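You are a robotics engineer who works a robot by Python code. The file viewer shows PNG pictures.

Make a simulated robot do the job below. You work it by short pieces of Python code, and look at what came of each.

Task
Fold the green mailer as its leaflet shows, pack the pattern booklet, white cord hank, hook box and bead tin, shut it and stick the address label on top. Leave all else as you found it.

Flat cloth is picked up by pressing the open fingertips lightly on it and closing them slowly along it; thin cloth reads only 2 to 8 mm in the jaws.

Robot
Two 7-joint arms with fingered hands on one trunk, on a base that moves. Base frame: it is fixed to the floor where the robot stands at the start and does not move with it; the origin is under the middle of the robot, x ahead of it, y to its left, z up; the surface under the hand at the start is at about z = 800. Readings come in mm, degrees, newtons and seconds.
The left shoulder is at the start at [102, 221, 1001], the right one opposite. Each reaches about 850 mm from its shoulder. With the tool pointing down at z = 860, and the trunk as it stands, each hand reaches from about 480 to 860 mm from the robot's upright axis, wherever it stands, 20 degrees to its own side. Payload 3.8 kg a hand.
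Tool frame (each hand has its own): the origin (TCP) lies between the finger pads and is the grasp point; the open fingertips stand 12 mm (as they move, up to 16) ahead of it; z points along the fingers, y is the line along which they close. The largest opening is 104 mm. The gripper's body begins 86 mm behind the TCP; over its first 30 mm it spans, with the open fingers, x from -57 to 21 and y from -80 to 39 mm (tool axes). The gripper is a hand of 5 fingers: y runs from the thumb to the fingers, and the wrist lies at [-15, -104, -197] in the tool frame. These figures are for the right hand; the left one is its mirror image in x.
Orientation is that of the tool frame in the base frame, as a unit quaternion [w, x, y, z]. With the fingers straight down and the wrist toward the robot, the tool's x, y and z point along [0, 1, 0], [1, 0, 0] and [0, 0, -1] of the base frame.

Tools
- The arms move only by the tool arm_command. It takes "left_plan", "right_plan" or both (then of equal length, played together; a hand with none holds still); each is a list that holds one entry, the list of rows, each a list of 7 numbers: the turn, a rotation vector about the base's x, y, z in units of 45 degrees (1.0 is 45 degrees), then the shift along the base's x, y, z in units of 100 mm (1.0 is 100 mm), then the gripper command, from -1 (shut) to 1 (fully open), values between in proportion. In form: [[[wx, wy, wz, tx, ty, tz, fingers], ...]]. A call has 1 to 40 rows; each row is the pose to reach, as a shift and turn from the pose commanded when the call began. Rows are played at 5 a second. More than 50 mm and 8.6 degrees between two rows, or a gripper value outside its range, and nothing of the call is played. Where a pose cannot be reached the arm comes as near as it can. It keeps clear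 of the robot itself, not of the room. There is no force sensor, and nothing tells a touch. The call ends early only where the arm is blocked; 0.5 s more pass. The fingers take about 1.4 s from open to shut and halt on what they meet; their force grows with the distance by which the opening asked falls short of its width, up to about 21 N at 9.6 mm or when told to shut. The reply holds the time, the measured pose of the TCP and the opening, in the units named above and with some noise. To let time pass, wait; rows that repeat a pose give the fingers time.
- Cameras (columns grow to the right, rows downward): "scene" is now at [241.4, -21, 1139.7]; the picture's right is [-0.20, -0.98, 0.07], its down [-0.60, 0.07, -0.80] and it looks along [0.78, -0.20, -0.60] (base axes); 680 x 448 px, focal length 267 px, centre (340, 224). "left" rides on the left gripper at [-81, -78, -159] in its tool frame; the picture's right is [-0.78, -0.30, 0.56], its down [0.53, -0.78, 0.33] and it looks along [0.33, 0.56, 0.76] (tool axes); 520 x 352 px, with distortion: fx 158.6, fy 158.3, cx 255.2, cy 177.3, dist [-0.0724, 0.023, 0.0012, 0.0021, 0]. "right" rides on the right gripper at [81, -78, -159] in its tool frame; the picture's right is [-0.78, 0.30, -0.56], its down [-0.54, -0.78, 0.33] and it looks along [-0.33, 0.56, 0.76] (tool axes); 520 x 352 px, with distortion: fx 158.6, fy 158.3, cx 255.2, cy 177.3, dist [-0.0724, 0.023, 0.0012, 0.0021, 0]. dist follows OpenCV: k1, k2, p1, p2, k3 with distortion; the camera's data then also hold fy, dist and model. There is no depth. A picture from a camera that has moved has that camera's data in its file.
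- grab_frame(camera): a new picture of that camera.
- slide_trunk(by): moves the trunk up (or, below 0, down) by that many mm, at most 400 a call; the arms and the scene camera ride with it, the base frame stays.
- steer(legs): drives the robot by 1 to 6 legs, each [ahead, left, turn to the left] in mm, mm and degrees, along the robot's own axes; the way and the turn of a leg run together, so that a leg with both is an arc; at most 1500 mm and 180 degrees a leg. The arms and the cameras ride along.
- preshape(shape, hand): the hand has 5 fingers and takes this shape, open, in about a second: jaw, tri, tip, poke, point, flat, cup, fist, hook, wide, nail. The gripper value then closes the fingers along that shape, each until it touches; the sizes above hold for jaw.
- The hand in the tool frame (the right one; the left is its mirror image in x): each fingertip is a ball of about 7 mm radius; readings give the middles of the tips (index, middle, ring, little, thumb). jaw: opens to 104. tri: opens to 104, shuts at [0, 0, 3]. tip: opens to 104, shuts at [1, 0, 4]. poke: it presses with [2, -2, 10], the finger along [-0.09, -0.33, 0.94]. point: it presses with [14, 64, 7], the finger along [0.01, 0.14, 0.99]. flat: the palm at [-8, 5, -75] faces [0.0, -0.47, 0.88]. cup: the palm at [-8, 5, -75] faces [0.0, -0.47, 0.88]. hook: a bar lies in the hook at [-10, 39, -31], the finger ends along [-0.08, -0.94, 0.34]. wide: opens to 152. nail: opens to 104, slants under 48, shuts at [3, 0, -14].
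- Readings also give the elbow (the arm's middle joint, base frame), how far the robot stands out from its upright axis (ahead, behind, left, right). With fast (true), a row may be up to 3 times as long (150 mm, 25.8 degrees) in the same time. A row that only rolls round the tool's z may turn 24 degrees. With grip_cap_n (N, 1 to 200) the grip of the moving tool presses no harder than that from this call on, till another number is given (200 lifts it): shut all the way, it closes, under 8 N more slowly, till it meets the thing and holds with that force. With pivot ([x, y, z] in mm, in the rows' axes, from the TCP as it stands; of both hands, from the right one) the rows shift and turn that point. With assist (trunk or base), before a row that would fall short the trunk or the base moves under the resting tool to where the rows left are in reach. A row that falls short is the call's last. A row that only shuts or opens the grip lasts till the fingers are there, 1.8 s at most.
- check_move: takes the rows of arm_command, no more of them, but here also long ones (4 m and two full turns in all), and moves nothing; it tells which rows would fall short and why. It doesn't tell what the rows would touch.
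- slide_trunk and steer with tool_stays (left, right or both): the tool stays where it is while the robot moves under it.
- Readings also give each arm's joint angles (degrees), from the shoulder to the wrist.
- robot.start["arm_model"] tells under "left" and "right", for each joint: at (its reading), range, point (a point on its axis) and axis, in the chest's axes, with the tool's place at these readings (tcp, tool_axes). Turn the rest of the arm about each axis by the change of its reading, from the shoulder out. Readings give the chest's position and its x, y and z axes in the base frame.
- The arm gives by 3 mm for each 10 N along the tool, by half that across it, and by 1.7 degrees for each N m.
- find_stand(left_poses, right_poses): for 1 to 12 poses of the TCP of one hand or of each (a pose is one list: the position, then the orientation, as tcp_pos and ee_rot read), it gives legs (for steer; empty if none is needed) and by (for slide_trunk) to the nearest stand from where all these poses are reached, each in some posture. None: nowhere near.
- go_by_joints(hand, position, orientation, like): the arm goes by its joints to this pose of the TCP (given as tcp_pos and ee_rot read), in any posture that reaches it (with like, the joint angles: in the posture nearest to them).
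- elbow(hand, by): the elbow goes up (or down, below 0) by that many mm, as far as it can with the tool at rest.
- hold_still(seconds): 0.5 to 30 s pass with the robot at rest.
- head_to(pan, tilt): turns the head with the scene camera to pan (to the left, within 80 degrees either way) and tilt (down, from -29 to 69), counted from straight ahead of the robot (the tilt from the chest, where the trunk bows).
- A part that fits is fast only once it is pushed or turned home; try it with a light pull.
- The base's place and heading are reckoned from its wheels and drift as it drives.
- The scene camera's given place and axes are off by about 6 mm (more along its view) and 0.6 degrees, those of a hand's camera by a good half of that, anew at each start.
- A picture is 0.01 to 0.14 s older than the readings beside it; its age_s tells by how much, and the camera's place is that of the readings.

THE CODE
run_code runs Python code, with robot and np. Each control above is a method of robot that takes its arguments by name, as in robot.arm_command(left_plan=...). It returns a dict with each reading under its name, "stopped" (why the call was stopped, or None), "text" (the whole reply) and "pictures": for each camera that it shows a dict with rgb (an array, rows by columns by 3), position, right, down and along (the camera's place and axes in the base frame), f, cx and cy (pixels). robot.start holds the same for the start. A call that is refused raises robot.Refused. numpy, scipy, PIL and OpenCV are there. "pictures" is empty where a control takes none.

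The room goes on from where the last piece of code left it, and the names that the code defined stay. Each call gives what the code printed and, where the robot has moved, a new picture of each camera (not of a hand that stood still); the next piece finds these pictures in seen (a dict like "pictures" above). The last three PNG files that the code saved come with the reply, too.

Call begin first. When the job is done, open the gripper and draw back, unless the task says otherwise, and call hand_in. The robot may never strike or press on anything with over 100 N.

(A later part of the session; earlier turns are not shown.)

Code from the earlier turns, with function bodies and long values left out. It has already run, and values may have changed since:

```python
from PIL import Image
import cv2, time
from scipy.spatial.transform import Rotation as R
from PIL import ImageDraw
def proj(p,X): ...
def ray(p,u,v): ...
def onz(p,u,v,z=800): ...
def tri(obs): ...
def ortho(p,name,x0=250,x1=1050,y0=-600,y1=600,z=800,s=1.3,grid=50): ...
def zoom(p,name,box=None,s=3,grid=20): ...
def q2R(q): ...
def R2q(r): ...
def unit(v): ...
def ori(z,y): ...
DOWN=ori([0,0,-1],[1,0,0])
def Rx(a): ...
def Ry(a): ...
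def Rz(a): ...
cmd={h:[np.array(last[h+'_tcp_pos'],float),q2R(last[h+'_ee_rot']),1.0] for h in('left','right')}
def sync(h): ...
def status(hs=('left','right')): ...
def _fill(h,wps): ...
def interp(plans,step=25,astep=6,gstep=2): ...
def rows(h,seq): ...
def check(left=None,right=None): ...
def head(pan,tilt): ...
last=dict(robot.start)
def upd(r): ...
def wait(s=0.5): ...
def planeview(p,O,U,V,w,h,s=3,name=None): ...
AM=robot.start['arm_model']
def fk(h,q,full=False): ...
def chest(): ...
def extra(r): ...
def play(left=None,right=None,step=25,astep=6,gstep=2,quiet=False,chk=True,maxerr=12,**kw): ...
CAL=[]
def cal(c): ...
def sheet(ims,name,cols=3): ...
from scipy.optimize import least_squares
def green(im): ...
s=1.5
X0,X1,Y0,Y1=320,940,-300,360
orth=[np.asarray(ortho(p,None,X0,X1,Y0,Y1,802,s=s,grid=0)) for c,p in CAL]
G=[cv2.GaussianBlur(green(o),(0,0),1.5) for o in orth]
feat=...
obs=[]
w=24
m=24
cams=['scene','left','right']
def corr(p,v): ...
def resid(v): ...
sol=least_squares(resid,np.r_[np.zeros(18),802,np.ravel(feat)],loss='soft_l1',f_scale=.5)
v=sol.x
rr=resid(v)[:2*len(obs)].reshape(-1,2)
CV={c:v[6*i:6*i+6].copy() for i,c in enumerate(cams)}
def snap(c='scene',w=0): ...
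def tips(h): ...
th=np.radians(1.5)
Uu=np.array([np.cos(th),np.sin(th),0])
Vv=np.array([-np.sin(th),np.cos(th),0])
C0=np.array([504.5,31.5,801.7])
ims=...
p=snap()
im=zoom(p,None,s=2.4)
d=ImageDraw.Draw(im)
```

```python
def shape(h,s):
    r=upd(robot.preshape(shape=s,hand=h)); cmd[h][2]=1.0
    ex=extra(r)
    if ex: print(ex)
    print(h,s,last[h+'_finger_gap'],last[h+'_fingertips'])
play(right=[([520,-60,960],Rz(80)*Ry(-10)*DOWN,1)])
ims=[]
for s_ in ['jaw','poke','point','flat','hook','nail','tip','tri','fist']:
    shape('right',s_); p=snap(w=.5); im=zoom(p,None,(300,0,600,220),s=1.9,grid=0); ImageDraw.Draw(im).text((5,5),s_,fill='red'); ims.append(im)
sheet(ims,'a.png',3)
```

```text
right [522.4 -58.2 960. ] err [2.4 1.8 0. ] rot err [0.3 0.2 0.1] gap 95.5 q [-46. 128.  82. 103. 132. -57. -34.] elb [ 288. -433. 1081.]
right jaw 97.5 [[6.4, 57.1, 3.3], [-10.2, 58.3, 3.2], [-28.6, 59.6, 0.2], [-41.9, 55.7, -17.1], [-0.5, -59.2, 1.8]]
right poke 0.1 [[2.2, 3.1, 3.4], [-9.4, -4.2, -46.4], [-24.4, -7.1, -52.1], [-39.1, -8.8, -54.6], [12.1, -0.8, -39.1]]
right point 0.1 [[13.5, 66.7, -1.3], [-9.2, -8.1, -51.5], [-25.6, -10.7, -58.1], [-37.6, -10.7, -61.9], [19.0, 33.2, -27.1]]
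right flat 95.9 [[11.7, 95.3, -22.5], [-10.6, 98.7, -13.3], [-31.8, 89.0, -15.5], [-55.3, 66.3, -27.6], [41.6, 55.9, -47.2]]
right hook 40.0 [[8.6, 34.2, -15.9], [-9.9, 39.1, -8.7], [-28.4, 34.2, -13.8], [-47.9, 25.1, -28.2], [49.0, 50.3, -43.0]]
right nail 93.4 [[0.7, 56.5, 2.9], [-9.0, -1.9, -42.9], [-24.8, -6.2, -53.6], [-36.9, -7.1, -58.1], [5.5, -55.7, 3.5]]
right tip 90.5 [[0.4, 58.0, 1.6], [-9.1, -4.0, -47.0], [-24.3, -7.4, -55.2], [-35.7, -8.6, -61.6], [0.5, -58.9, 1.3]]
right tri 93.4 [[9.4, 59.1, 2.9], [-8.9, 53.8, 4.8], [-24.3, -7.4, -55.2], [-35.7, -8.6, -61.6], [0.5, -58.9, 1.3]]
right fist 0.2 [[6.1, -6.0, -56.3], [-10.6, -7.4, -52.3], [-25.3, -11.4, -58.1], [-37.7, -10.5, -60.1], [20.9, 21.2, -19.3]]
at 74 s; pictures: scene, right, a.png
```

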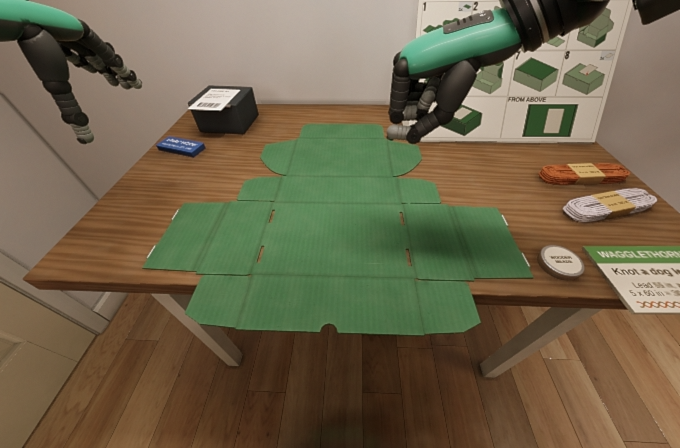

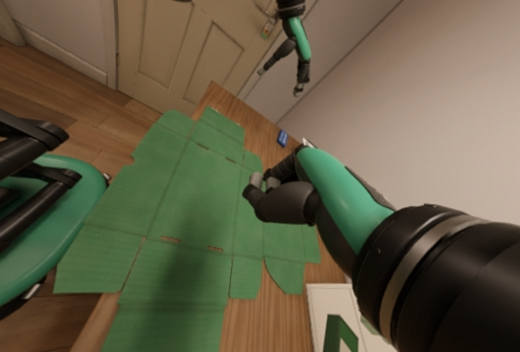

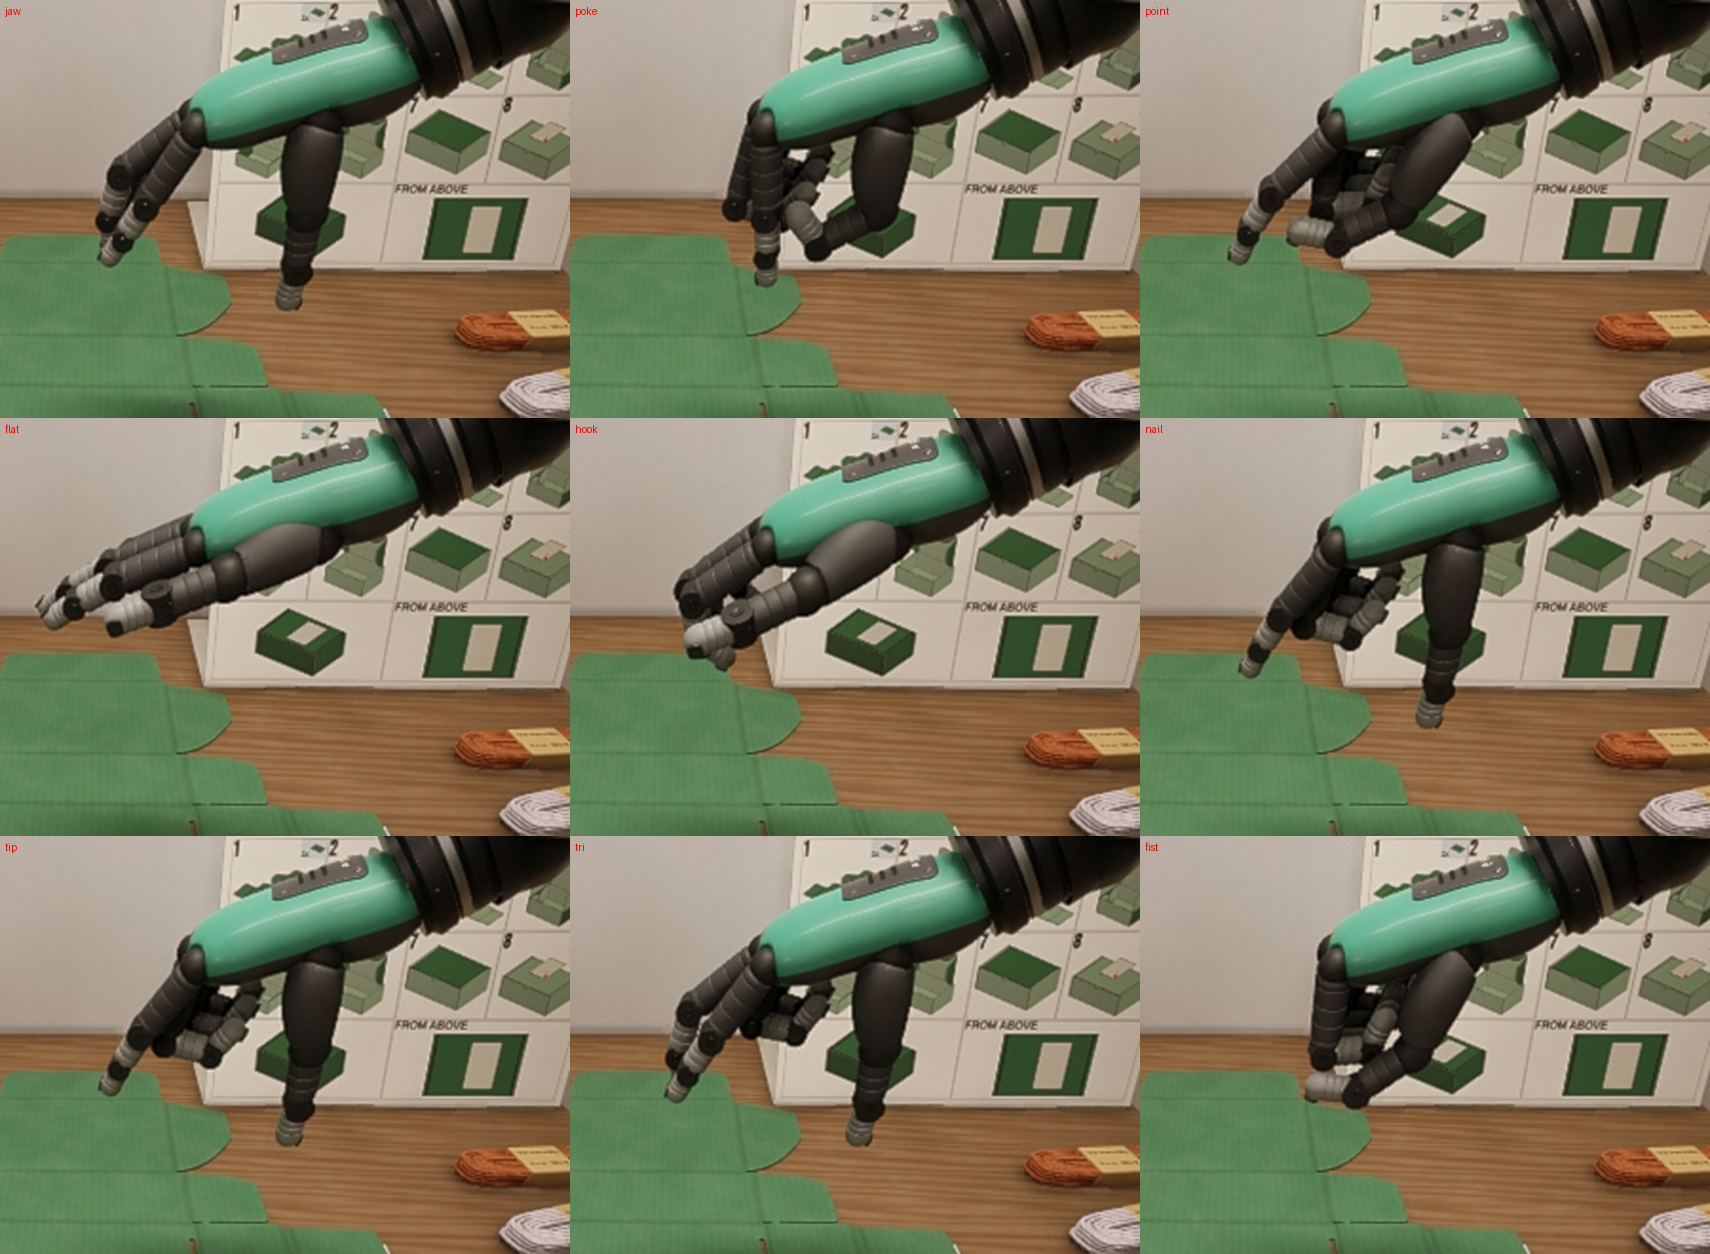

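```python
Tp=np.array(last['right_tcp_pos']); TR=q2R(last['right_ee_rot'])
def intool(col,row,u,v_,x):
    uu=(u-570*col)/1.9+300; vv=(v_-418*row)/1.9
    o=TR.inv().apply(p['position']-Tp); d=TR.inv().apply(ray(p,uu,vv)); return o+d*(x-o[0])/d[0]
for n,a in dict(mcp=(1,0,765,125,9),pip_poke=(1,0,766,215,5),dip_poke=(1,0,766,255,3),tip=(1,0,765,276,2),thumbbase=(0,0,315,125,8),thumbmcp=(0,0,303,215,3),thumbip=(0,0,298,268,1),thumbtip=(0,0,289,296,0),
   pip_jaw=(0,0,145,207,8),midpip_poke=(1,0,735,205,-11),flange_c=(0,0,425,45,15),back1=(0,0,240,62,-5),back2=(0,0,370,15,-5),pt_thumbip=(2,0,1337,243,20),pt_thumbmcp=(2,0,1400,213,18),poke_thip=(1,0,818,247,12),poke_thmcp=(1,0,880,212,10),
   flat_pip=(0,1,110,583,10),flat_thmcp=(0,1,230,575,36),flat_thip=(0,1,157,600,40)).items(): print(n,intool(*a))
shape('right','jaw'); ims=[]
for g in [1,.5,0,-.5,-.8,-1]:
    play(right=[(None,None,g)],quiet=True); p=snap(w=1); print(g,last['right_finger_gap'],last['right_fingertips'])
    im=zoom(p,None,(300,0,600,220),s=1.9,grid=0); ImageDraw.Draw(im).text((5,5),str(g),fill='red'); ims.append(im)
shape('right','nail')
for g in [-.2,-.6,-1]:
    play(right=[(None,None,g)],quiet=True); p=snap(w=1); print(g,last['right_finger_gap'],last['right_fingertips'])
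    im=zoom(p,None,(300,0,600,220),s=1.9,grid=0); ImageDraw.Draw(im).text((5,5),str(g),fill='red'); ims.append(im)
sheet(ims,'a.png',3)
shape('right','flat'); wait(1); print(last['right_fingertips'])
```

```text
mcp [  9.   31.5 -79.3]
pip_poke [  5.   15.4 -33.9]
dip_poke [ 3.   7.  -9.4]
tip [2.  2.7 4.9]
thumbbase [  8.  -24.3 -92.6]
thumbmcp [  3.  -40.9 -49. ]
thumbip [  1.  -53.6 -18.1]
thumbtip [  0.  -57.7   1.6]
pip_jaw [  8.   45.2 -31.7]
midpip_poke [-11.   34.3 -27.7]
flange_c [  15.   -50.4 -131.8]
back1 [  -5.    19.5 -106.4]
back2 [  -5.   -28.1 -134.5]
pt_thumbip [ 20.   10.5 -25.3]
pt_thumbmcp [ 18.  -15.8 -49.8]
poke_thip [ 12.  -18.7 -27.3]
poke_thmcp [ 10.  -41.7 -54.1]
flat_pip [ 10.   70.  -49.9]
flat_thmcp [ 36.   11.5 -78.1]
flat_thip [ 40.   41.6 -59.8]
right jaw 93.0 [[5.8, 52.4, 4.0], [-10.5, 49.9, 3.9], [-27.9, 50.6, 2.5], [-44.4, 46.8, -14.5], [3.1, -57.0, 2.7]]
1 102.9 [[6.0, 56.1, 4.0], [-10.8, 59.3, 3.9], [-27.1, 59.3, -0.5], [-42.7, 54.3, -17.0], [-0.7, -60.1, 1.3]]
0.5 77.2 [[6.0, 45.8, 4.0], [-10.5, 47.3, 3.6], [-26.9, 47.0, -0.5], [-43.5, 48.3, -14.1], [0.3, -46.9, 3.5]]
0 52.6 [[5.7, 33.5, 3.7], [-10.8, 34.1, 4.6], [-27.1, 34.1, 0.1], [-42.5, 35.5, -12.6], [-0.1, -34.1, 3.0]]
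-0.5 27.1 [[5.9, 20.5, 3.4], [-10.9, 20.7, 3.8], [-26.7, 20.6, 0.8], [-42.7, 21.6, -11.8], [0.1, -20.7, 2.6]]
-0.8 11.9 [[6.8, 12.3, 3.8], [-11.0, 12.2, 4.5], [-27.0, 12.9, 1.0], [-42.9, 15.1, -11.4], [0.3, -13.0, 3.2]]
-1 0.2 [[5.0, 2.8, 4.0], [-10.8, 0.2, 3.5], [-26.7, 3.7, 1.1], [-42.0, 5.9, -12.4], [-1.5, -3.3, 2.5]]
right nail 97.4 [[0.2, 56.2, 2.8], [-8.1, -5.6, -43.4], [-23.6, -9.4, -51.5], [-34.6, -9.9, -57.4], [-0.2, -51.6, 4.5]]
-0.2 42.6 [[1.7, 27.9, -14.0], [-8.8, -2.6, -45.7], [-25.2, -6.2, -54.5], [-36.8, -8.3, -60.5], [0.2, -29.6, -15.0]]
-0.6 20.3 [[4.0, 18.1, -13.9], [-8.7, -3.9, -47.5], [-25.2, -6.2, -54.5], [-36.7, -8.3, -62.7], [2.1, -17.3, -15.5]]
-1 0.1 [[5.3, 2.6, -13.8], [-8.2, -4.0, -56.7], [-24.9, -7.1, -63.0], [-35.9, -6.8, -68.8], [3.0, -6.1, -15.0]]
right flat 95.8 [[10.3, 90.7, -18.3], [-11.1, 98.1, -11.6], [-33.3, 93.3, -17.6], [-55.1, 68.2, -28.7], [43.4, 53.8, -46.3]]
[[11.8, 96.7, -24.6], [-11.5, 105.7, -20.2], [-33.1, 98.1, -23.5], [-54.6, 76.4, -36.0], [40.6, 56.4, -46.6]]
at 101 s; pictures: scene, right, a.png
```

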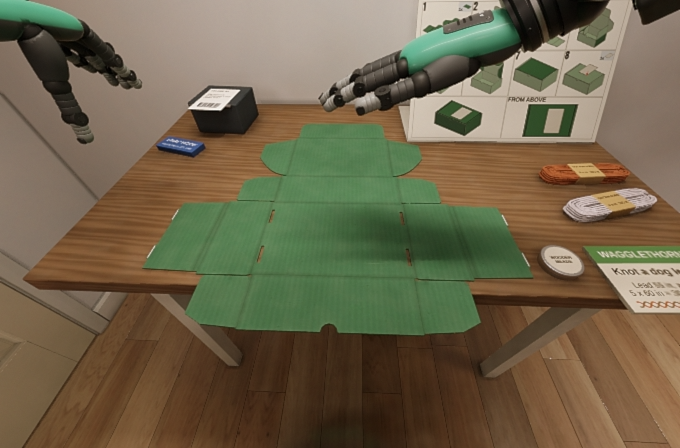

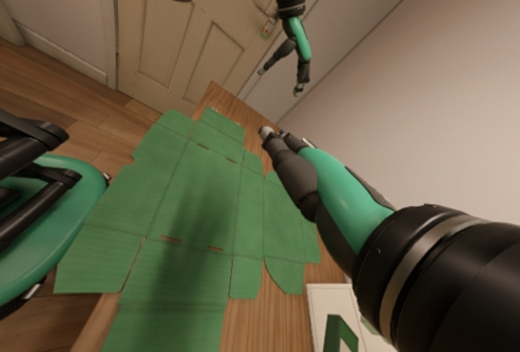

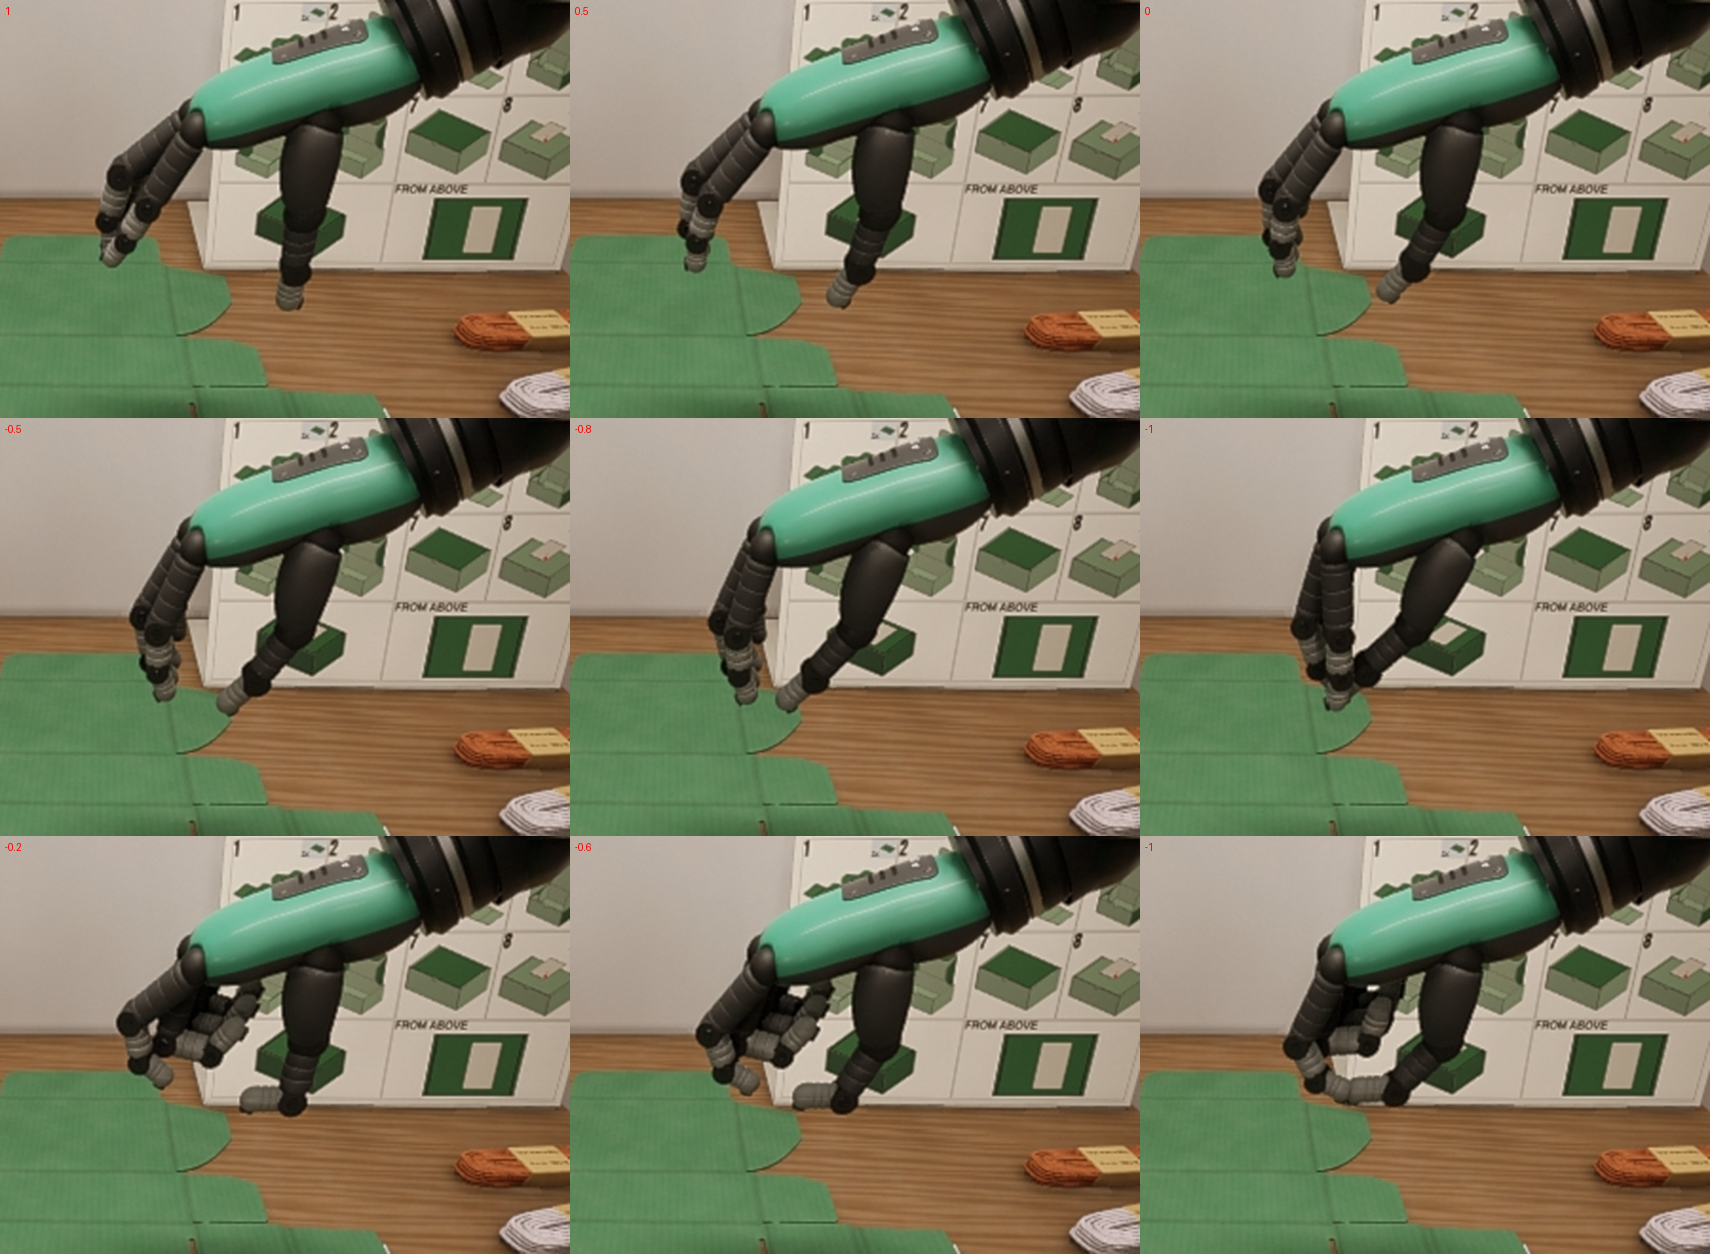

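```python
ZT=800.0; ZB=801.0
M=dict(x=504.0,y=31.0,yaw=1.5,F=0,B=0,FL=0,FR=0,BL=0,BR=0,L=0,R=0,L1=0,L2=0,R1=0,R2=0,lid=0,DL=0,DR=0,T=0)
def _mir(P): return [(u,-v) for u,v in P]
def _fl(P): return [(-u,v) for u,v in P]
ear=[(79.3,115.5),(79.3,185),(82,187.5),(137.5,187.5),(150.5,162),(154,115.5)]
dust=[(157,107.5),(160,122),(170,138),(190,157),(222,177.3),(274,177.3),(297,107.5)]
so=[(-78.5,118.5),(-78.5,196.5),(78.5,196.5),(78.5,118.5)]; st=[(-74,196.5),(-74,204),(74,204),(74,196.5)]; si=[(-74,204),(-71,281.5),(71,281.5),(74,204)]
PAN={ # parent, hinge point, hinge axis, outline
 'base':(None,None,None,[(-76.3,-118.5),(-76.3,118.5),(76.3,118.5),(76.3,-118.5)]),
 'F':('base',(-76.3,0),(0,1),[(-76.3,-115.5),(-155.8,-115.5),(-155.8,115.5),(-76.3,115.5)]),
 'B':('base',(76.3,0),(0,-1),[(76.3,-115.5),(155.8,-115.5),(155.8,115.5),(76.3,115.5)]),
 'FL':('F',(0,115.5),(1,0),_fl(ear)),'FR':('F',(0,-115.5),(-1,0),_mir(_fl(ear))),
 'BL':('B',(0,115.5),(1,0),ear),'BR':('B',(0,-115.5),(-1,0),_mir(ear)),
 'L':('base',(0,118.5),(1,0),so),'L1':('L',(0,196.5),(1,0),st),'L2':('L1',(0,204),(1,0),si),
 'R':('base',(0,-118.5),(-1,0),_mir(so)),'R1':('R',(0,-196.5),(-1,0),_mir(st)),'R2':('R1',(0,-204),(-1,0),_mir(si)),
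 'lid':('B',(155.8,0),(0,-1),[(155.8,-107.5),(306.3,-107.5),(306.3,107.5),(155.8,107.5)]),
 'DL':('lid',(0,107.5),(1,0),dust),'DR':('lid',(0,-107.5),(-1,0),_mir(dust)),
 'T':('lid',(306.3,0),(0,-1),[(306.3,-102.5),(360,-102.5),(373,-96),(378.5,-83),(378.5,83),(373,96),(360,102.5),(306.3,102.5)])}
def frames(m):
    Fm={'base':((Rz(m['yaw'])*Ry(m.get('pitch',0))*Rx(m.get('roll',0))).as_matrix(),np.array([m['x'],m['y'],ZB+m.get('z',0)]))}
    for n,(par,hp,ax,_) in PAN.items():
        if par is None: continue
        A,t=Fm[par]; Ri=R.from_rotvec(np.radians(m[n])*np.array([*ax,0.])).as_matrix(); h=np.array([*hp,0.])
        Fm[n]=(A@Ri,t+A@(h-Ri@h))
    return Fm
def mp(n,u,v,w=0,m=None):
    A,t=frames(m or M)[n]; return A@np.array([u,v,w],float)+t
def polys(m):
    Fm=frames(m); return {n:np.array([(*q,0) for q in PAN[n][3]])@Fm[n][0].T+Fm[n][1] for n in PAN}
def W(u,v,z): return Rz(M['yaw']).apply([u,v,0])+np.array([M['x'],M['y'],z])
def B_(X): return Rz(-M['yaw']).apply(np.array(X)-[M['x'],M['y'],0])
def dline(d,p,a,b,box,s,col,n=8):
    uv=(proj(p,np.linspace(a,b,n))-box[:2])*s
    if (uv[:,0]>-3000).all() and np.abs(uv).max()<6000: d.line([tuple(q) for q in uv],fill=col)
def over(p,name,m=None,box=None,s=2.4,only=None,gain=1.25):
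    q=dict(p); q['rgb']=np.clip(p['rgb']*gain,0,255).astype(np.uint8)
    im=zoom(q,None,box,s); d=ImageDraw.Draw(im,'RGBA'); b=np.array(box if box else (0,0))
    if m!=0:
        for n,P in polys(m or M).items():
            if only and n not in only: continue
            for i in range(len(P)): dline(d,p,P[i],P[(i+1)%len(P)],b,s,(255,0,255,170))
    if name: im.save(name)
    return im
def fit(obs,free,m=None,prior=0.0):
    m=dict(m or M); x0=np.array([m.get(k,0) for k in free],float)
    def f(x):
        mm=dict(m); mm.update(zip(free,x)); Fm=frames(mm)
        return np.r_[np.concatenate([proj(p,Fm[n][0]@np.array([u,v,0])+Fm[n][1])-np.array(px) for p,n,u,v,px in obs]),(x-x0)*max(prior,1e-3)]
    s_=least_squares(f,x0,loss='soft_l1'); m.update({k:round(float(a),1) for k,a in zip(free,s_.x)})
    print({k:m[k] for k in free},'res',f(s_.x)[:2*len(obs)].round(1)); return m
# hand model
MCP=np.array([[9,31,-79],[-10,35,-78],[-28,31,-78],[-45,24,-82.]]); CURL=[[-9,-4,-46],[-24.4,-7,-53],[-37,-8.5,-59]]
def tipset(sh,g=1):
    o=7+(g+1)*26.3
    if sh=='jaw': return np.array([[6,o,3.5],[-11,o,4],[-27,o,0],[-43,o+1,-13],[0,-o,3]])
    if sh=='tri': return np.array([[9,o,3],[-9,o,4.5],*CURL[1:],[0,-o,3]])
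    if sh=='tip': return np.array([[1,o,3.5],*CURL,[0,-o,3]])
    if sh=='poke': return np.array([[2,1,3.4],*CURL,[12,-1,-39]])
    if sh=='point': return np.array([[14,64,0],*CURL,[19,33,-27]])
    if sh=='flat': return np.array([[12,98,-25],[-11,106,-20],[-33,98,-24],[-55,76,-36],[41,56,-47]])
    if sh=='hook': return np.array([[8.6,34,-16],[-10,39,-9],[-28,34,-14],[-48,25,-28],[49,50,-43]])
def _elb(a,b,L1,L2,sg):
    d=b-a; D=np.linalg.norm(d); e=d/D; n=unit(np.cross(e,[1,0,0]))*sg
    if D>=L1+L2: return a+e*L1
    x=(L1*L1-L2*L2+D*D)/(2*D); return a+e*x+n*np.sqrt(max(L1*L1-x*x,0))
def caps(h,pos,rot,T):
    C=[]
    for i,(nm,L1,L2) in enumerate([('index',49,38),('middle',51,41),('ring',49,38),('little',42,32)]):
        e=_elb(MCP[i],T[i],L1,L2,1) if T[i][2]>-40 or T[i][1]>10 else MCP[i]+[0,-1,L1]
        C+=[(nm+'1',MCP[i],e,9),(nm+'2',e,T[i],7.3),('palm',MCP[i]+[0,-6,-6],[MCP[i][0]*.8-4,-42,-120],14)]
    tb=np.array([8,-24,-93.]); e=_elb(tb,T[4],47,54,-1); C+=[('thumb1',tb,e,14),('thumb2',e,T[4],8.5)]
    C+=[('wrist',[-15,-68,-150],[-15,-104,-197],40),('cam',[85,-85,-168],[85,-85,-168],28),('cam',[85,-85,-168],[-15,-104,-197],15)]
    sx=np.array([-1 if h=='left' else 1,1,1])
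    return [(n,rot.apply(np.array(a)*sx)+pos,rot.apply(np.array(b)*sx)+pos,r) for n,a,b,r in C]
def tl(h,v_): return np.array(v_,float)*[-1 if h=='left' else 1,1,1]
def at(h,v_,X,rot): return np.array(X,float)-rot.apply(tl(h,v_))
def capsnow(h):
    return caps(h,np.array(last[h+'_tcp_pos']),q2R(last[h+'_ee_rot']),np.array(last[h+'_fingertips'])*[-1 if h=='left' else 1,1,1])
def samp(C,n=7):
    return np.concatenate([np.linspace(a,b,n) for _,a,b,r in C]),np.repeat([c[3] for c in C],n),np.repeat([c[0] for c in C],n)
def pdist(X,n,Fm):
    A,t=Fm[n]; q=(X-t)@A; P=np.array(PAN[n][3]); E=np.roll(P,-1,0)-P
    D=q[:,None,:2]-P[None]; tt=np.clip((D*E).sum(-1)/(E*E).sum(-1),0,1); e=np.linalg.norm(D-tt[...,None]*E,axis=-1).min(1)
    cr=E[None,:,0]*D[...,1]-E[None,:,1]*D[...,0]; ins=(cr>=0).all(1)|(cr<=0).all(1)
    return np.hypot(np.where(ins,0,e),q[:,2])-.8
def clear(C,m=None,lim=6,other=None):
    X,r,nm=samp(C); Fm=frames(m or M); out={}
    for n in PAN:
        d=pdist(X,n,Fm)-r; i=d.argmin()
        if d[i]<lim: out[n]=(str(nm[i]),round(float(d[i]),1))
    q=X-[0,0,0]; d=np.hypot(np.maximum(XE-q[:,0],0),np.maximum(np.maximum(q[:,2]-ZT,ZT-25-q[:,2]),0))-r; i=d.argmin()
    if d[i]<lim: out['table']=(str(nm[i]),round(float(d[i]),1))
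    if other is not None:
        Y,r2,n2=samp(other); D=np.linalg.norm(X[:,None]-Y[None],axis=-1)-r[:,None]-r2[None]; i,j=np.unravel_index(D.argmin(),D.shape)
        if D[i,j]<lim+15: out['hand']=(str(nm[i]),str(n2[j]),round(float(D[i,j]),1))
    return out
XE=405
def ik(h,pos,rot,q0=None,ch=None,it=80):
    c,C=ch or chest(); P=C.T@(np.array(pos)-c); T=C.T@rot.as_matrix(); q=np.array(last[h+'_joint angles'] if q0 is None else q0,float); lo,hi=np.array(AM[h]['range']).T
    for _ in range(it):
        p_,T_,pts,ax=fk(h,q,True); e=np.r_[(P-p_)/200,R.from_matrix(T@T_.T).as_rotvec()]
        if np.linalg.norm(e)<1e-3: break
        J=np.r_[np.cross(ax,p_-pts).T/200,ax.T]; wv=np.ones(7)
        for k in range(2):
            Jw=J*wv; dq=wv*(Jw.T@np.linalg.solve(Jw@Jw.T+1e-3*np.eye(6),e)); dq=np.degrees(dq)
            wv[((q>=hi-2.01)&(dq>0))|((q<=lo+2.01)&(dq<0))]=0
        q=np.clip(q+dq*min(1,15/max(np.abs(dq).max(),1e-9)),lo+2,hi-2)
    return q,float(np.linalg.norm(e)*200),C@pts[3]+c
p=snap(); im=over(p,None); d=ImageDraw.Draw(im,'RGBA')
for h in('left','right'):
    X,r_,_=samp(capsnow(h),4)
    for t,rad in zip(X,r_):
        u,w_=proj(p,t)*2.4; k=rad*p['f']/((t-p['position'])@p['along'])*2.4
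        if u>-2000: d.ellipse([u-k,w_-k,u+k,w_+k],outline=(255,0,0,120))
im.save('a.png')
```

```text
at 101 s; pictures: a.png
```

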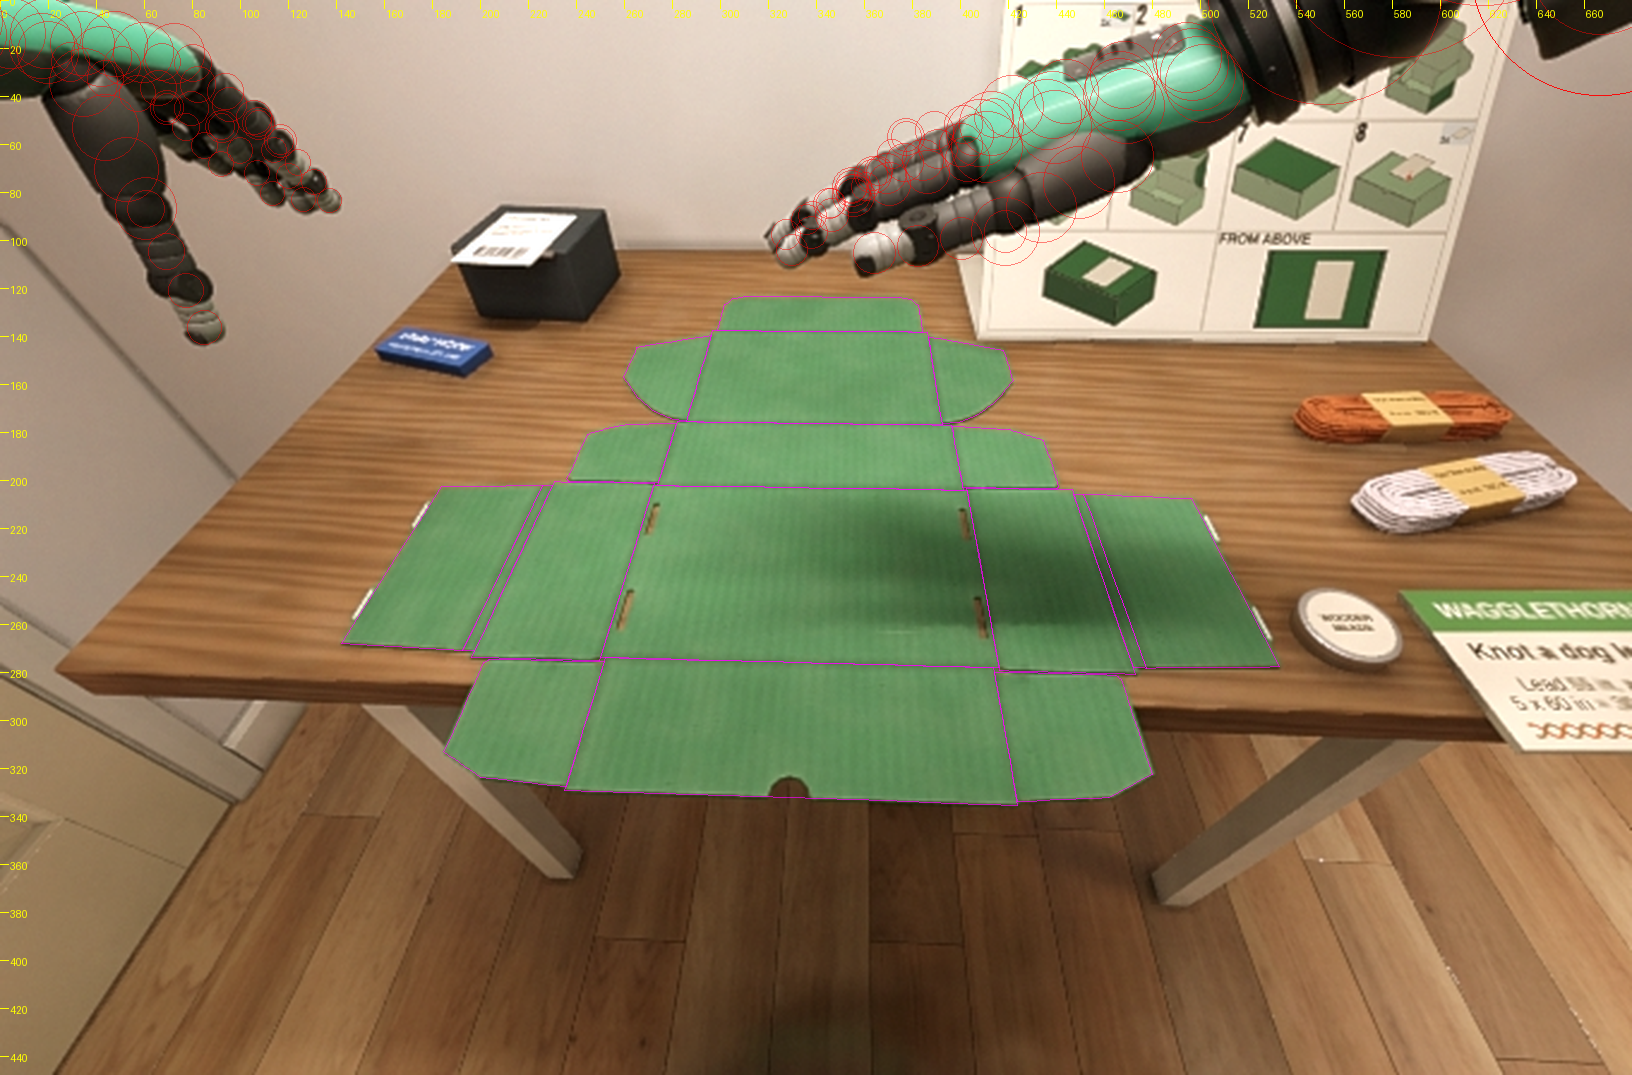

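```python
def HR(yaw,pitch=0,roll=0): return Rz(yaw)*Ry(-pitch)*Rx(roll)*DOWN
PT=[14,64,0]
for yaw in(30,45,60):
  for pit in(40,55,70):
    rot=HR(yaw,pit); q=None; out=[]
    for X in([330,-20,780],[375,-10,785],[385,-10,850],[450,-10,860]):
        q,e,el=ik('right',at('right',PT,X,rot),rot,q); out.append((round(e),q.round().astype(int).tolist()))
    print(yaw,pit,out)
for yaw in(-90,-70,-50):
    print(yaw,ik('left',W(10,30,812),HR(yaw,0)))
check(left=[(W(10,30,900),HR(-80)),(W(10,30,812),HR(-80))])
rot=HR(45,55)
check(right=[([480,-200,960],HR(60,30)),(at('right',PT,[330,-60,900],rot),rot),(at('right',PT,[320,-60,780],rot),rot),(at('right',PT,[375,-10,780],rot),rot),(at('right',PT,[385,-10,850],rot),rot),(at('right',PT,[450,-10,860],rot),rot)]);
```

```text
30 40 [(113, [-64, 145, 1, 142, 104, 93, -44]), (150, [-64, 145, 23, 142, 116, 103, -62]), (118, [-64, 145, 23, 142, 120, 103, -55]), (81, [-64, 115, 49, 142, 132, 47, -59])]
30 55 [(61, [-64, 145, 0, 142, 109, 110, -44]), (39, [-64, 145, 13, 142, 114, 93, -47]), (99, [-64, 145, 23, 142, 114, 109, -59]), (28, [-59, 144, 25, 142, 126, 92, -49])]
30 70 [(74, [-64, 145, 7, 142, 103, 99, -51]), (59, [-64, 145, 13, 141, 109, 96, -49]), (37, [-64, 145, 19, 142, 111, 102, -55]), (6, [-64, 145, 26, 138, 118, 98, -50])]
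45 40 [(50, [-41, 47, -6, 142, 162, -15, -147]), (40, [-22, 55, -14, 142, 162, -2, -134]), (72, [-10, 67, -11, 142, 162, -6, -115]), (37, [61, 80, -69, 142, 162, 11, -93])]
45 55 [(4, [-42, 36, -8, 142, 154, -21, -146]), (0, [-29, 40, -13, 141, 154, -11, -140]), (33, [-22, 44, -11, 142, 162, -13, -139]), (8, [-2, 54, -18, 142, 162, 3, -125])]
45 70 [(0, [-35, 22, -10, 129, 151, -41, -147]), (0, [-25, 23, -13, 127, 150, -35, -142]), (0, [-25, 28, -12, 139, 149, -24, -136]), (0, [-8, 32, -16, 133, 151, -17, -129])]
60 40 [(28, [-32, 69, 0, 142, 162, -16, -126]), (11, [-6, 76, -19, 142, 162, -5, -116]), (34, [9, 83, -20, 142, 162, -11, -99]), (0, [106, 83, -109, 141, 114, 1, -41])]
60 55 [(0, [-31, 53, -6, 138, 157, -25, -133]), (0, [-15, 55, -15, 135, 157, -20, -127]), (5, [-13, 63, -9, 142, 162, -15, -120]), (0, [13, 65, -24, 135, 162, -11, -110])]
60 70 [(0, [-22, 41, -14, 125, 160, -43, -141]), (0, [-11, 40, -19, 122, 160, -39, -136]), (0, [-11, 45, -15, 133, 161, -30, -131]), (0, [6, 45, -21, 125, 162, -27, -123])]
-90 (array([ 74.4,  37.4, -45.5, 104. ,  89.2, -85.6, -35.2]), 0.010346064828623408, array([315.8, 380.9, 878.9]))
-70 (array([ 71.6,  41.3, -45. , 112.9,  78.4, -79.7, -12.9]), 0.0008413363551615872, array([300.6, 397.3, 876. ]))
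-50 (array([ 70.7,  43. , -46.3, 120.2,  64.8, -79.4,  11.5]), 0.18631421942802603, array([294.2, 403.8, 875.4]))
every row is in reach
left fingertips at the last pose, as now bent (base frame): [[517.0, 2.0, 810.0], [534.0, 4.0, 809.0], [551.0, 6.0, 813.0], [565.0, 12.0, 832.0], [503.0, 119.0, 811.0]]
right hand would fall short: row 2, 3, 4, 5, 6 (row 2: joint 4 at its end (1 is at the shoulder); short by 152.0 mm and 19.0 degrees; another posture of the arm reaches the last pose; with assist the robot looks for a place from which the rows are in reach)
right fingertips at the last pose, as now bent (base frame): [[452.0, -9.0, 899.0], [475.0, -19.0, 904.0], [485.0, -40.0, 900.0], [484.0, -72.0, 889.0], [402.0, -18.0, 879.0]]
at 101 s; pictures: scene
```

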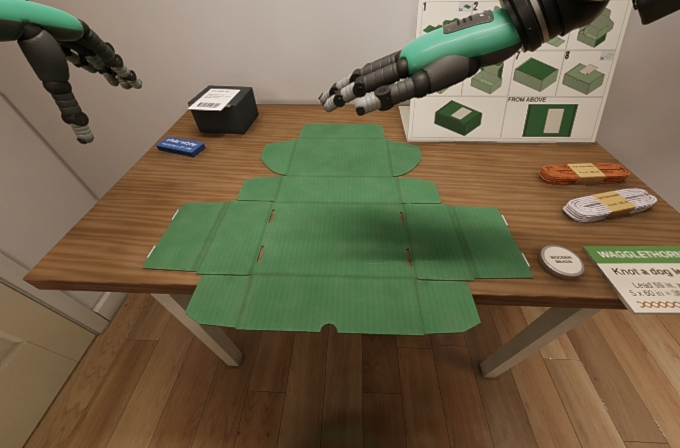

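```python
play(right=[([560,-250,980],HR(50,10))])
head(79,25); a=snap(w=.5); head(-79,25); b=snap(w=.5); head(3,25)
sheet([zoom(a,None,s=1.2,grid=0),zoom(b,None,s=1.2,grid=0)],'a.png',2)
```

```text
right [ 558.6 -248.9  977.7] err [-1.4  1.1 -2.3] rot err [ 0.1 -0.2 -0. ] gap 0.0 q [-40. 106.  79. 103. 119. -62. -22.] elb [ 197. -498. 1050.]
at 111 s; pictures: scene, right, a.png
```

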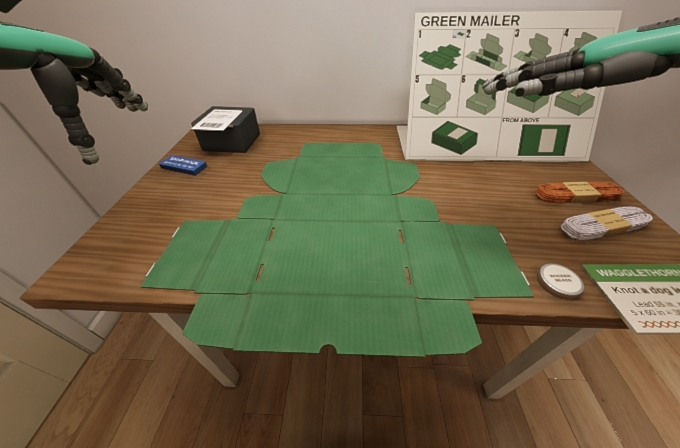

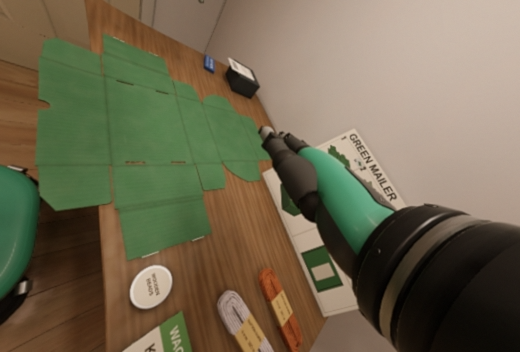

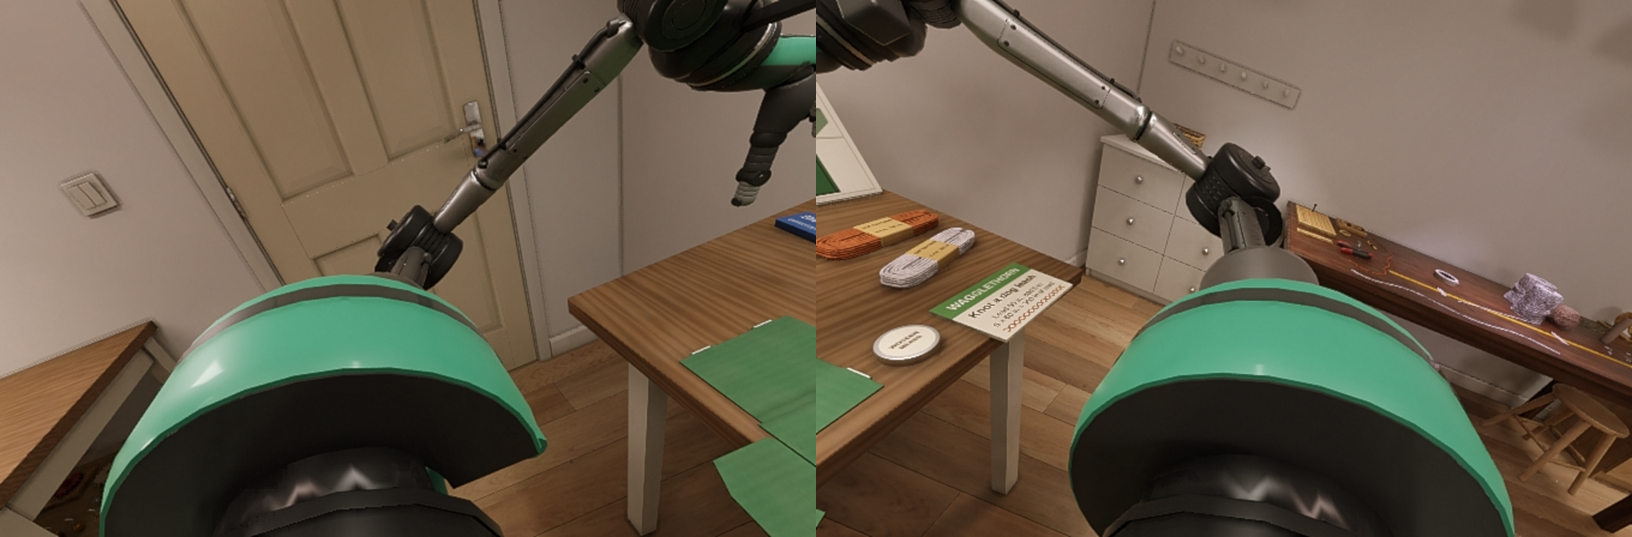

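```python
def drive(legs,**kw):
    r=upd(robot.steer(legs=legs,**kw)); print(r['stopped'],extra(r),last['robot x, y, heading']); wait(.8); sync('left'); sync('right')
def trunk(by,**kw):
    r=upd(robot.slide_trunk(by=by,**kw)); print(r['stopped'],extra(r)); wait(.8); sync('left'); sync('right'); print(last['chest position'],last['chest axes'],last['trunk travel left (down, up)'])
drive([[-170,25,0]]); head(0,20)
p=snap(w=.5); over(p,'a.png',box=(140,100,540,360),s=4); status()
```

```text
None [] [-167.1, 25.8, -0.3]
left [392.2 355.2 981.3] err [-0.1  0.   0.1] rot err [0. 0. 0.] gap 103.7 q [ 74.  72. -23. 116.  68. -86.  32.] elb [ 33. 522. 967.]
right [ 390.9 -223.8  979. ] err [-0.1  0.   0.1] rot err [0. 0. 0.] gap 0.0 q [-40. 106.  79. 103. 119. -62. -22.] elb [  29. -467. 1054.]
at 115 s; pictures: scene, right, left, a.png
```

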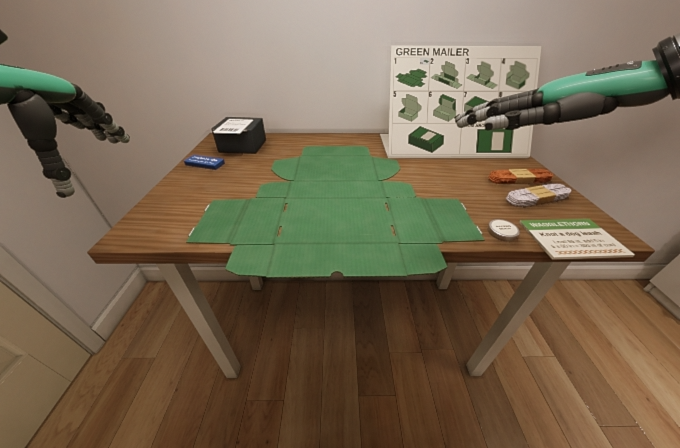

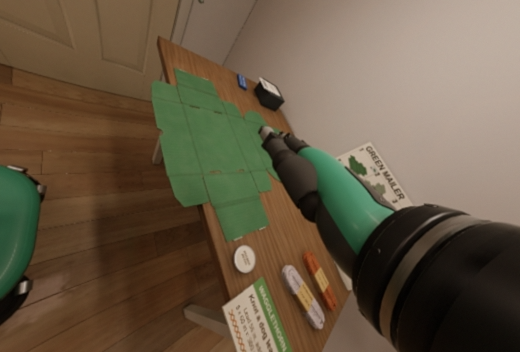

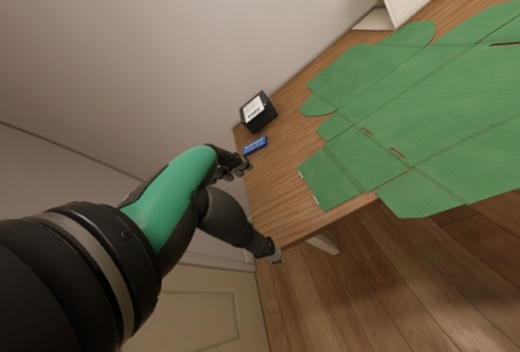

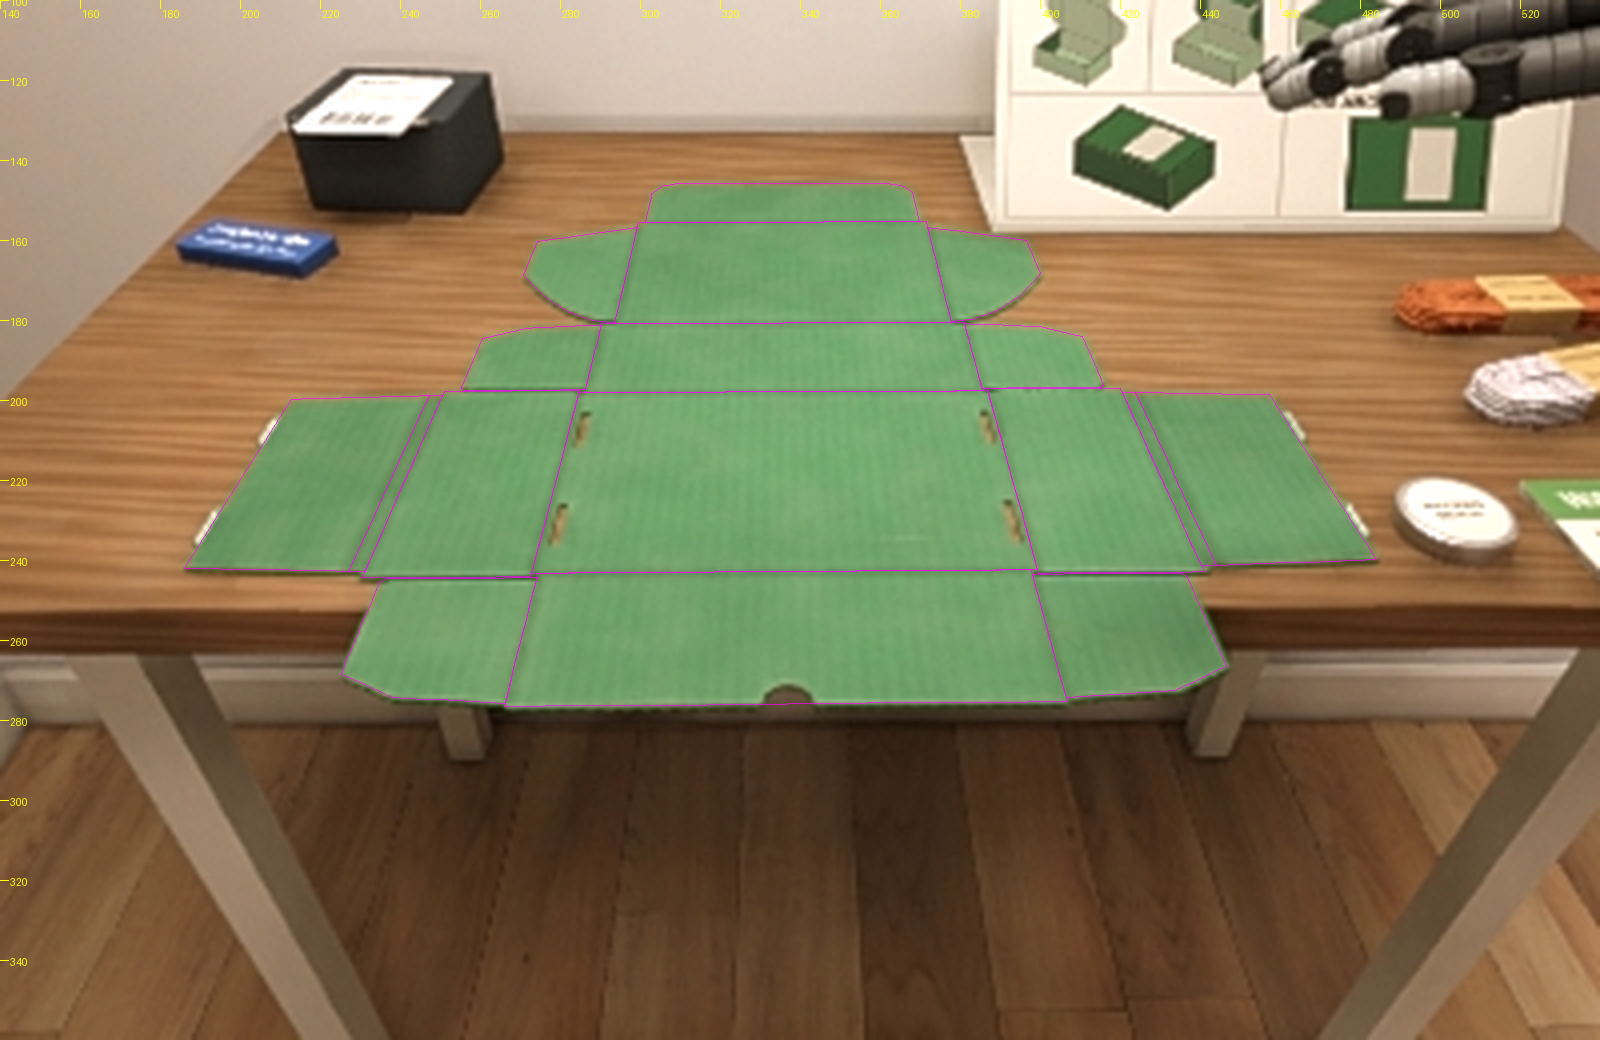

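```python
def pos(h): return np.array(last[h+'_tcp_pos'],float)
rotL=HR(-80,0)
play(left=[(W(5,45,940),rotL,1),(W(5,45,822),)])
wait(1); status(['left'])
for z in [818,816,814,812,810,808]:
    play(left=[(W(5,45,z),)],quiet=True); wait(.5)
    print(z,pos('left')-cmd['left'][0],tips('left')[:,2],last['left_fingertips'][1],last['left_fingertips'][4])
```

```text
left [507.2  75.6 825.3] err [-0.6 -0.5  3.3] rot err [-0.   0.1 -0. ] gap 103.7 q [ 90.  16. -46.  57.  81. -85. -49.] elb [212. 306. 929.]
left [506.   76.1 822. ] err [-1.8 -0.   0. ] rot err [-0.   0.1 -0. ] gap 103.7 q [ 90.  16. -46.  57.  81. -85. -49.] elb [210. 304. 932.]
818 [-1.4 -0.5  0.9] [815.9 815.2 818.7 837.8 817.4] [11.2, 59.7, 3.7] [0.5, -59.6, 1.5]
816 [-0.7 -2.   1.6] [814.6 813.9 817.4 836.5 816.1] [11.2, 59.7, 3.7] [0.5, -59.6, 1.5]
814 [ 0.1 -0.8 -0.1] [810.9 810.2 813.7 832.8 812.4] [11.2, 59.7, 3.7] [0.5, -59.6, 1.5]
812 [-0.  -0.6  2.3] [811.6 810.2 814.6 833.7 812.4] [11.0, 60.0, 4.5] [0.5, -59.6, 1.5]
810 [-0.4 -0.1  4.6] [812.3 811.  815.3 834.4 812.4] [11.3, 58.6, 4.4] [0.5, -59.6, 1.5]
808 [-0.8 -0.4  6.4] [812.4 811.1 815.5 834.5 811.8] [11.3, 58.6, 4.4] [0.5, -59.6, 1.5]
at 127 s; pictures: scene, left
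```

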